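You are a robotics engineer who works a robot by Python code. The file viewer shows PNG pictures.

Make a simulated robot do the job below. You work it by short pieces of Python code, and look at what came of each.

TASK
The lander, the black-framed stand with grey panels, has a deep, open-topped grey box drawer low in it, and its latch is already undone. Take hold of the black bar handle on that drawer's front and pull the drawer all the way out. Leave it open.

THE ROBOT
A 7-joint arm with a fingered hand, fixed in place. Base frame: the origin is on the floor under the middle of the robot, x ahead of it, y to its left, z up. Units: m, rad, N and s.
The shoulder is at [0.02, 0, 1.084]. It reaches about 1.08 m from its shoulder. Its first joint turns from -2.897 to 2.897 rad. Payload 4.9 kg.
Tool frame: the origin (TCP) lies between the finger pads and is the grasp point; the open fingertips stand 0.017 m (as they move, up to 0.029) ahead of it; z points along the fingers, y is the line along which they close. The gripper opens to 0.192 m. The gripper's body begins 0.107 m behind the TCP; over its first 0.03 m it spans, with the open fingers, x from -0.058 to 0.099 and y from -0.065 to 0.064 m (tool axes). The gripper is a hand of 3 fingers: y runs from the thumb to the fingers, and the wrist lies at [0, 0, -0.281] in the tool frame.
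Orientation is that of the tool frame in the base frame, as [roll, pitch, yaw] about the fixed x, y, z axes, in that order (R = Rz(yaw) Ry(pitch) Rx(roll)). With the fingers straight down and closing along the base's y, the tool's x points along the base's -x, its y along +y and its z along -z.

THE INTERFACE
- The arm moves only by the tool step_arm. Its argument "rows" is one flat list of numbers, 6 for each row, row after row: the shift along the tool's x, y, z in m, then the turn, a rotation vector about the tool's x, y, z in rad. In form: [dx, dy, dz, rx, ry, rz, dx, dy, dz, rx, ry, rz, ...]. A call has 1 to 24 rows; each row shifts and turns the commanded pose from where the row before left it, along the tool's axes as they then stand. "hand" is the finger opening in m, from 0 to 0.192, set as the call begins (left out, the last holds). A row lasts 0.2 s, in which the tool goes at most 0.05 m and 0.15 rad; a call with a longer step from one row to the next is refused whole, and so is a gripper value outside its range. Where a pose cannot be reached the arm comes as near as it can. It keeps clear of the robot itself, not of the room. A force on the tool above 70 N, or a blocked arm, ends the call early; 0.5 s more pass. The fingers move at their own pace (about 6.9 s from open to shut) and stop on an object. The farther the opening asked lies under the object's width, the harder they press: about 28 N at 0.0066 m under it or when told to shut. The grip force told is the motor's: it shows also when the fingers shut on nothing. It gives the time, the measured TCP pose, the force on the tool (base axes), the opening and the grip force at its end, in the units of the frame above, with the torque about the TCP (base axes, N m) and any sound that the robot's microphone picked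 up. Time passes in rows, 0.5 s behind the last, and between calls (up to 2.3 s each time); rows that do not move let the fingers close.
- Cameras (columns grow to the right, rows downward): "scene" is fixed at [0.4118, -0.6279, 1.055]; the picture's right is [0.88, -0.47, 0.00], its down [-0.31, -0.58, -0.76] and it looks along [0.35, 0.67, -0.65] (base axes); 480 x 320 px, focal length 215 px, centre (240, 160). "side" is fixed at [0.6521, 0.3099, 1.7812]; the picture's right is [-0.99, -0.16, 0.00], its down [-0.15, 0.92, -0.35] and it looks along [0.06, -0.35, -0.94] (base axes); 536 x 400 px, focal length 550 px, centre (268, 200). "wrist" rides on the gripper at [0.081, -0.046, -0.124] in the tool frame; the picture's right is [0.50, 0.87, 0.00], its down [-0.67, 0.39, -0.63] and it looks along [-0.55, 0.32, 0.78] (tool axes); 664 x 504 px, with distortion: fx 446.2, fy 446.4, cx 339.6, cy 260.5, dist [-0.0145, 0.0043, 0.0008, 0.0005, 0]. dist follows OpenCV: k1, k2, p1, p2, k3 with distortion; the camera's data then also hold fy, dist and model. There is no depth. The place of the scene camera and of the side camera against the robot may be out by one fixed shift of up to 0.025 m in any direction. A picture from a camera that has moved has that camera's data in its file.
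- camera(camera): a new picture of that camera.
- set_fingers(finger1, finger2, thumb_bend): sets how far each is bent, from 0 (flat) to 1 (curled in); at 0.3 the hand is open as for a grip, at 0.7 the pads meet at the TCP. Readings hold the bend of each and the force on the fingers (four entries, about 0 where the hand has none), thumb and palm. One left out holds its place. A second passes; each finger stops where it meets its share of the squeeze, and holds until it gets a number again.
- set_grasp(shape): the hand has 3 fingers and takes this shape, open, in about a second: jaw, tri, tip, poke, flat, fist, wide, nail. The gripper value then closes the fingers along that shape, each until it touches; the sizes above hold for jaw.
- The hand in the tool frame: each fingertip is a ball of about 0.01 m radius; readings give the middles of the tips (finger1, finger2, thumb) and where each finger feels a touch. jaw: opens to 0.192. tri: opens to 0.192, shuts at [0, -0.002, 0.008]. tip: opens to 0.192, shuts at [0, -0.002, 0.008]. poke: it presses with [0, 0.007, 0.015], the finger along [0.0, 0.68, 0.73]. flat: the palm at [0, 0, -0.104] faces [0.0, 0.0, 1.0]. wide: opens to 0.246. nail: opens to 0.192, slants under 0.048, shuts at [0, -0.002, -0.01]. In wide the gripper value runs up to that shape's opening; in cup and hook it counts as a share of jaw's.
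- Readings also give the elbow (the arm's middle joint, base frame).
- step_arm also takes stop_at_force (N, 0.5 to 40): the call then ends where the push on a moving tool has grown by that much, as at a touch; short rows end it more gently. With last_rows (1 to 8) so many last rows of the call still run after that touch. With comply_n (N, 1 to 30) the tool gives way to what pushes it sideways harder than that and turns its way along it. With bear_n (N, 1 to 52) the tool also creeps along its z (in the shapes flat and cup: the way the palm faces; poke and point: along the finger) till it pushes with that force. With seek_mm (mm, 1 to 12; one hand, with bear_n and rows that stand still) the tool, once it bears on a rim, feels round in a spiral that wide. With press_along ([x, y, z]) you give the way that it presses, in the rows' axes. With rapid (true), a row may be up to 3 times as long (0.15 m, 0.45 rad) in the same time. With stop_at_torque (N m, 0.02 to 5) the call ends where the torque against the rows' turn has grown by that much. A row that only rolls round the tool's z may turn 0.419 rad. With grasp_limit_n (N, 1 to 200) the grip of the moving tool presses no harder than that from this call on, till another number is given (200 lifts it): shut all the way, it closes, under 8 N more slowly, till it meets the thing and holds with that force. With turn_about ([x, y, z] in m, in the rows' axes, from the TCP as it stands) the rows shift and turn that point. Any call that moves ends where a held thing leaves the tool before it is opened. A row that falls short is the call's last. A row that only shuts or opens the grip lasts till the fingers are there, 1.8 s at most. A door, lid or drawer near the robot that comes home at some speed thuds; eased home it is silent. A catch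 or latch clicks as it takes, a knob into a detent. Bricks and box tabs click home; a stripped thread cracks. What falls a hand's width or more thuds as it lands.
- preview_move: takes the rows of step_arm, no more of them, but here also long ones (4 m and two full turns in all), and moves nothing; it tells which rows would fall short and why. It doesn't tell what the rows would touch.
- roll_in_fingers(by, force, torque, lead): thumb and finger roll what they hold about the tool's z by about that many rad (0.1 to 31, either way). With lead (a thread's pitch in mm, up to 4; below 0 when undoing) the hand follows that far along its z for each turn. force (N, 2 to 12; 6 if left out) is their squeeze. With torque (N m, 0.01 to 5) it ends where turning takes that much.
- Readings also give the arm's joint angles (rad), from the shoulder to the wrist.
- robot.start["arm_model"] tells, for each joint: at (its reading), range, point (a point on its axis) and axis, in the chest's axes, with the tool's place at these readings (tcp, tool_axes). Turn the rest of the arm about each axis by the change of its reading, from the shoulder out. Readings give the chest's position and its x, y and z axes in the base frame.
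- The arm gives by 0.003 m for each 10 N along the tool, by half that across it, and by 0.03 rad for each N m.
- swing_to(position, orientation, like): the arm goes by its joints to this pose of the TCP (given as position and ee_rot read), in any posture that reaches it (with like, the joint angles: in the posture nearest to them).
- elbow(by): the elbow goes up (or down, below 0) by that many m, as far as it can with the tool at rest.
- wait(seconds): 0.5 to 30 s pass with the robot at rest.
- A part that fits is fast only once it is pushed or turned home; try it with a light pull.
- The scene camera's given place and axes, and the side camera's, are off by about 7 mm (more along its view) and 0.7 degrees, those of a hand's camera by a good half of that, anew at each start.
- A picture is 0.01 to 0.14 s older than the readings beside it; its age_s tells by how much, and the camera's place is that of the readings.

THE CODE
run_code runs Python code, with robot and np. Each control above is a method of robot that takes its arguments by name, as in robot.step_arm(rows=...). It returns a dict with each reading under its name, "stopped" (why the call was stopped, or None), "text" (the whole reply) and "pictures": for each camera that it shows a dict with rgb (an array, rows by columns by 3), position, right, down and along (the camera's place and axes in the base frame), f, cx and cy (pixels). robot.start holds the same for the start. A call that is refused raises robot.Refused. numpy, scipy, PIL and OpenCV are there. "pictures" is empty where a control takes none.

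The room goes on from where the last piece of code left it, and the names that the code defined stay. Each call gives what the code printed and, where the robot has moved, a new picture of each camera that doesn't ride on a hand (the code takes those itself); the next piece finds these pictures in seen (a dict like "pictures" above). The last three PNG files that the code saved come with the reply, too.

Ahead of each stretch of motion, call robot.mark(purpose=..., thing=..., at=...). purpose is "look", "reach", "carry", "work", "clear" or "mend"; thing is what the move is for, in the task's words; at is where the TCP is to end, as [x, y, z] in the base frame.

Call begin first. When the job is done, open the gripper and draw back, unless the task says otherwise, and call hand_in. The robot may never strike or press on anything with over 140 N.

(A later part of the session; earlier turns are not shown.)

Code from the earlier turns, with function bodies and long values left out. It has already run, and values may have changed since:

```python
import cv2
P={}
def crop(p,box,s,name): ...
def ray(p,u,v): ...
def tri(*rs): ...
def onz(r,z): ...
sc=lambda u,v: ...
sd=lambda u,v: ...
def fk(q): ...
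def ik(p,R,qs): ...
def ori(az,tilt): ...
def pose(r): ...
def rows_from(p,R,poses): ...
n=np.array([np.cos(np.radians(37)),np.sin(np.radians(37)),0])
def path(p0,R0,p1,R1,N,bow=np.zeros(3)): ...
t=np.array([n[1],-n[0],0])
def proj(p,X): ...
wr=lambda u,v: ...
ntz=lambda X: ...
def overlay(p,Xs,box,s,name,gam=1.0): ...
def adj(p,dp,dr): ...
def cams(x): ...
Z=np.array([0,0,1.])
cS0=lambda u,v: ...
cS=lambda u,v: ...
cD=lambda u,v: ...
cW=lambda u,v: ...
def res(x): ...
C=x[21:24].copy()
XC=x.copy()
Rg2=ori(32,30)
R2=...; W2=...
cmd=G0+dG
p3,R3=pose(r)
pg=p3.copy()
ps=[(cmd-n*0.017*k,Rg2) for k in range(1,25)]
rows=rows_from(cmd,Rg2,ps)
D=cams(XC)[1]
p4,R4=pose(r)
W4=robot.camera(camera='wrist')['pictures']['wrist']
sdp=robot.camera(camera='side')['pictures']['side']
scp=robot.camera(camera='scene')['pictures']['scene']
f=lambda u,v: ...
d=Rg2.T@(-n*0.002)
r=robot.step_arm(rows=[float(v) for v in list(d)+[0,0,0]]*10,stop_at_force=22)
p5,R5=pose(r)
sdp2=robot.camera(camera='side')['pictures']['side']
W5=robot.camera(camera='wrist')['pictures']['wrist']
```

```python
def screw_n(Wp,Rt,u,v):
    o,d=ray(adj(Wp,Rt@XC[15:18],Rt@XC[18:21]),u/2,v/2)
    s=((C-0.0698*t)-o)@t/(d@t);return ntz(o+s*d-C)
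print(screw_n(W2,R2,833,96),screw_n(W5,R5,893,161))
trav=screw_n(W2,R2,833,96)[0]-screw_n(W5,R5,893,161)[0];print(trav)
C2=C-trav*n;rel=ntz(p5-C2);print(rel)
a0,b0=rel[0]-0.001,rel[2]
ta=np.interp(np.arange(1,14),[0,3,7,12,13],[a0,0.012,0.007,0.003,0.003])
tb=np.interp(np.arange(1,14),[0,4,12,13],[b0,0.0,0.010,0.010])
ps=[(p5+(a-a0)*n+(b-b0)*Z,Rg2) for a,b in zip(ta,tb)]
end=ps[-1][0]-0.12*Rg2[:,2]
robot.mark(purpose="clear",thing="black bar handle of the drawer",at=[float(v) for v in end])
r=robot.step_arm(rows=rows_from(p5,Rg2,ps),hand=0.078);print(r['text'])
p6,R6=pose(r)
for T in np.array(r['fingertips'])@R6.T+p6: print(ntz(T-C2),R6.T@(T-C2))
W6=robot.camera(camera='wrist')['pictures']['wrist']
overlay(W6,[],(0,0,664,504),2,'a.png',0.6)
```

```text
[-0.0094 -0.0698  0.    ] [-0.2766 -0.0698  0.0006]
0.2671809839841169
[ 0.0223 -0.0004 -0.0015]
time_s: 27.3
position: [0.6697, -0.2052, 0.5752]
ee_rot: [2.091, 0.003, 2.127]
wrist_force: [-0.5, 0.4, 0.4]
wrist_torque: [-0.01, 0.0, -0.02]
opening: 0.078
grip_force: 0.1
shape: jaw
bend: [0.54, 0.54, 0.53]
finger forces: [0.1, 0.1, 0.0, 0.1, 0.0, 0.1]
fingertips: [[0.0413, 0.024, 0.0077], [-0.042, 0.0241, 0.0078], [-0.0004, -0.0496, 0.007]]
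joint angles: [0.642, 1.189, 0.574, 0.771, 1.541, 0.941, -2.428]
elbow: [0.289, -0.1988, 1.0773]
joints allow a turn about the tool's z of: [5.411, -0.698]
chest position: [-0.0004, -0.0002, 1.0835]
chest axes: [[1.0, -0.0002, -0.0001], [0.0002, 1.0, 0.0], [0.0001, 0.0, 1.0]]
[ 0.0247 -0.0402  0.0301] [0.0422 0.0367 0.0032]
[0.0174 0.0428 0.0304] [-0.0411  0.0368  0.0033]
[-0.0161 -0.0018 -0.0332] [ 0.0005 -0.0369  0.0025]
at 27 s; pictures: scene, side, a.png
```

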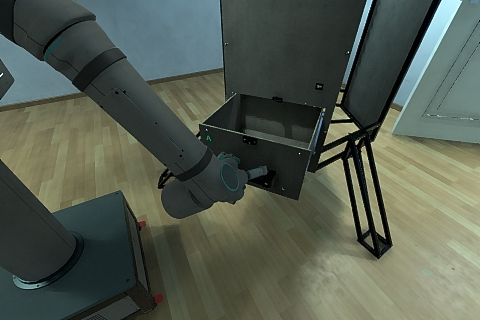

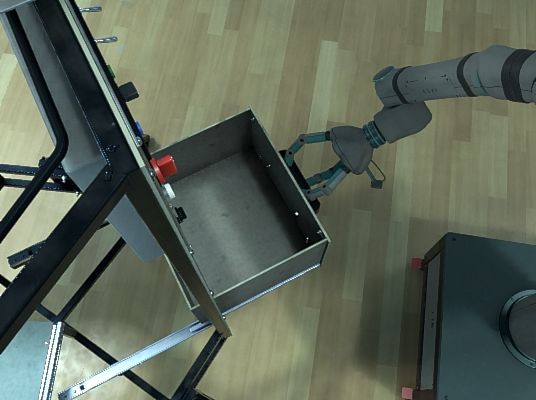

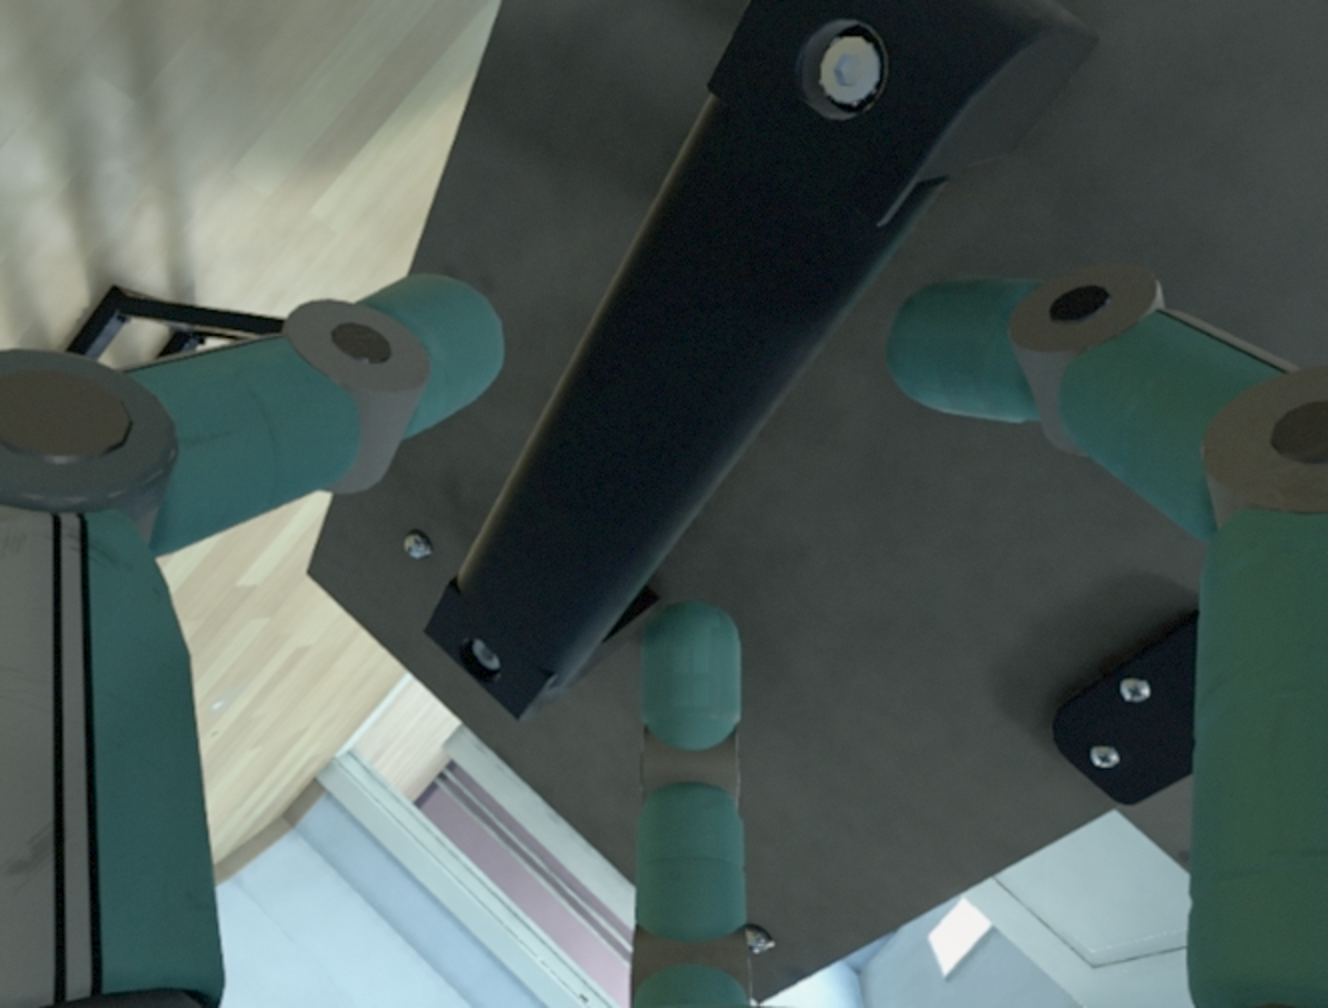

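```python
end=p6-0.14*Rg2[:,2]
rows=rows_from(p6,Rg2,path(p6,Rg2,end,Rg2,8))
pv=robot.preview_move(rows=rows)['text'];print(pv)
if pv.startswith('every'):
    robot.mark(purpose="clear",thing="black bar handle of the drawer",at=[float(v) for v in end])
    r=robot.step_arm(rows=rows,hand=0.125);print(r['text'])
sdp3=robot.camera(camera='side')['pictures']['side']
overlay(sdp3,[],(40,200,350,400),4,'a.png',0.7)
g=lambda p,b:cv2.cvtColor(np.asarray(p['rgb']).astype(np.uint8),cv2.COLOR_RGB2GRAY)[b[1]:b[3],b[0]:b[2]].astype(np.float32)
def sh(a,b):
    M=np.eye(2,3,dtype=np.float32);return cv2.findTransformECC(a,b,M,cv2.MOTION_TRANSLATION)[1][:,2]
print('drawer shift px since stop',sh(g(sdp2,(290,222,345,285)),g(sdp3,(290,222,345,285))))
print('lander shift px since start',sh(g(P['side'],(0,0,150,150)),g(sdp3,(0,0,150,150))))
```

```text
every row is in reach
fingertips at the last pose, as now bent (base frame): [[0.56, -0.224, 0.662], [0.605, -0.295, 0.662], [0.551, -0.279, 0.6]]
time_s: 29.3
position: [0.5656, -0.2703, 0.6458]
ee_rot: [2.091, 0.003, 2.127]
wrist_force: [0.0, 0.2, 0.1]
wrist_torque: [-0.01, 0.01, 0.0]
opening: 0.1247
grip_force: 0.1
shape: jaw
bend: [0.44, 0.44, 0.44]
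finger forces: [0.0, 0.1, 0.0, 0.1, 0.1, 0.0]
fingertips: [[0.0616, 0.0357, 0.0076], [-0.063, 0.0367, 0.0082], [-0.0004, -0.0725, 0.0082]]
joint angles: [0.845, 0.897, 0.668, 1.016, 1.41, 1.047, -2.498]
elbow: [0.2331, -0.241, 1.1599]
joints allow a turn about the tool's z of: [5.585, -0.524]
chest position: [-0.0004, -0.0002, 1.0835]
chest axes: [[1.0, -0.0002, -0.0001], [0.0002, 1.0, 0.0], [0.0001, 0.0, 1.0]]
drawer shift px since stop [0.0096 0.0035]
lander shift px since start [-0.011  -0.0273]
at 29 s; pictures: scene, side, a.png
```

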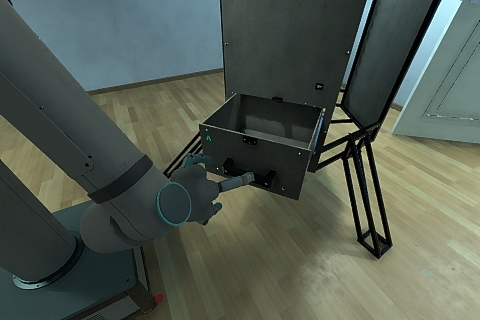

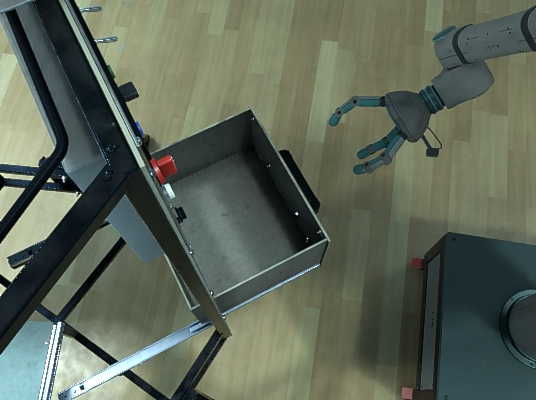

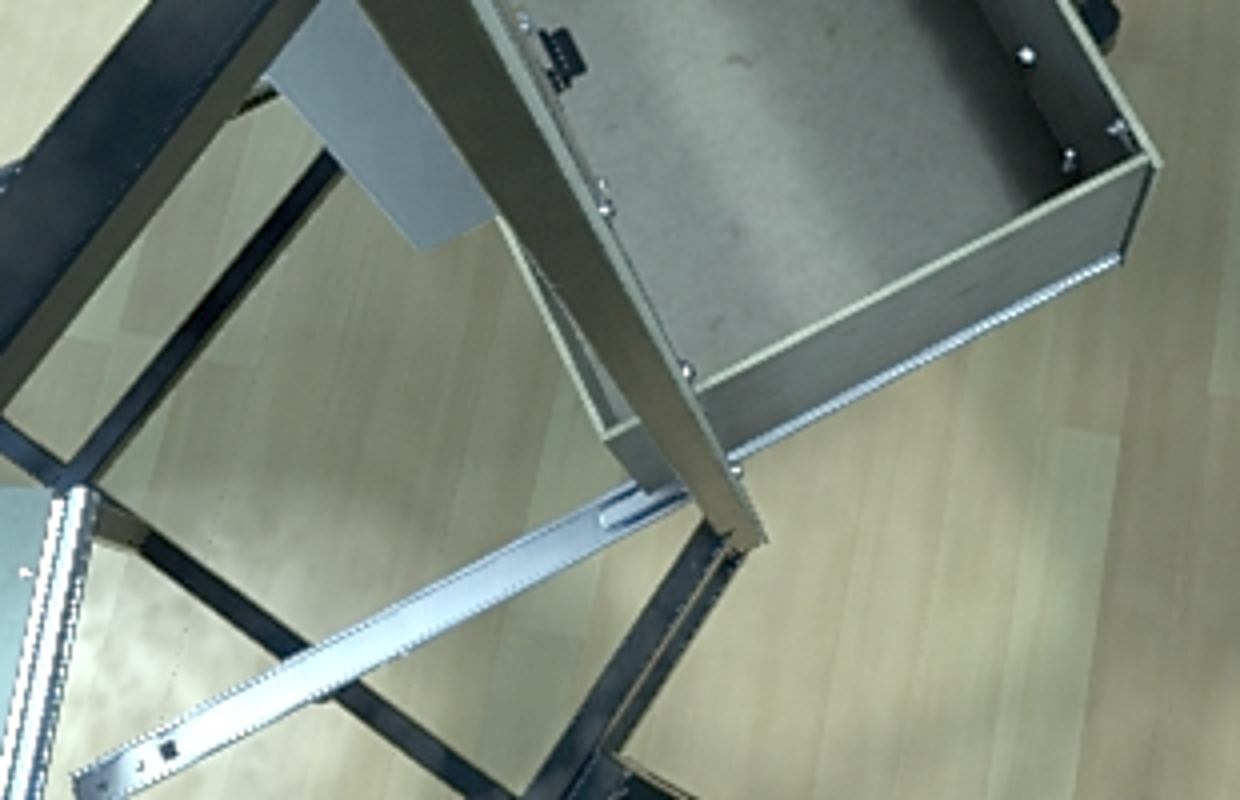

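Request:
hand_in()

```text
Handed in.
```

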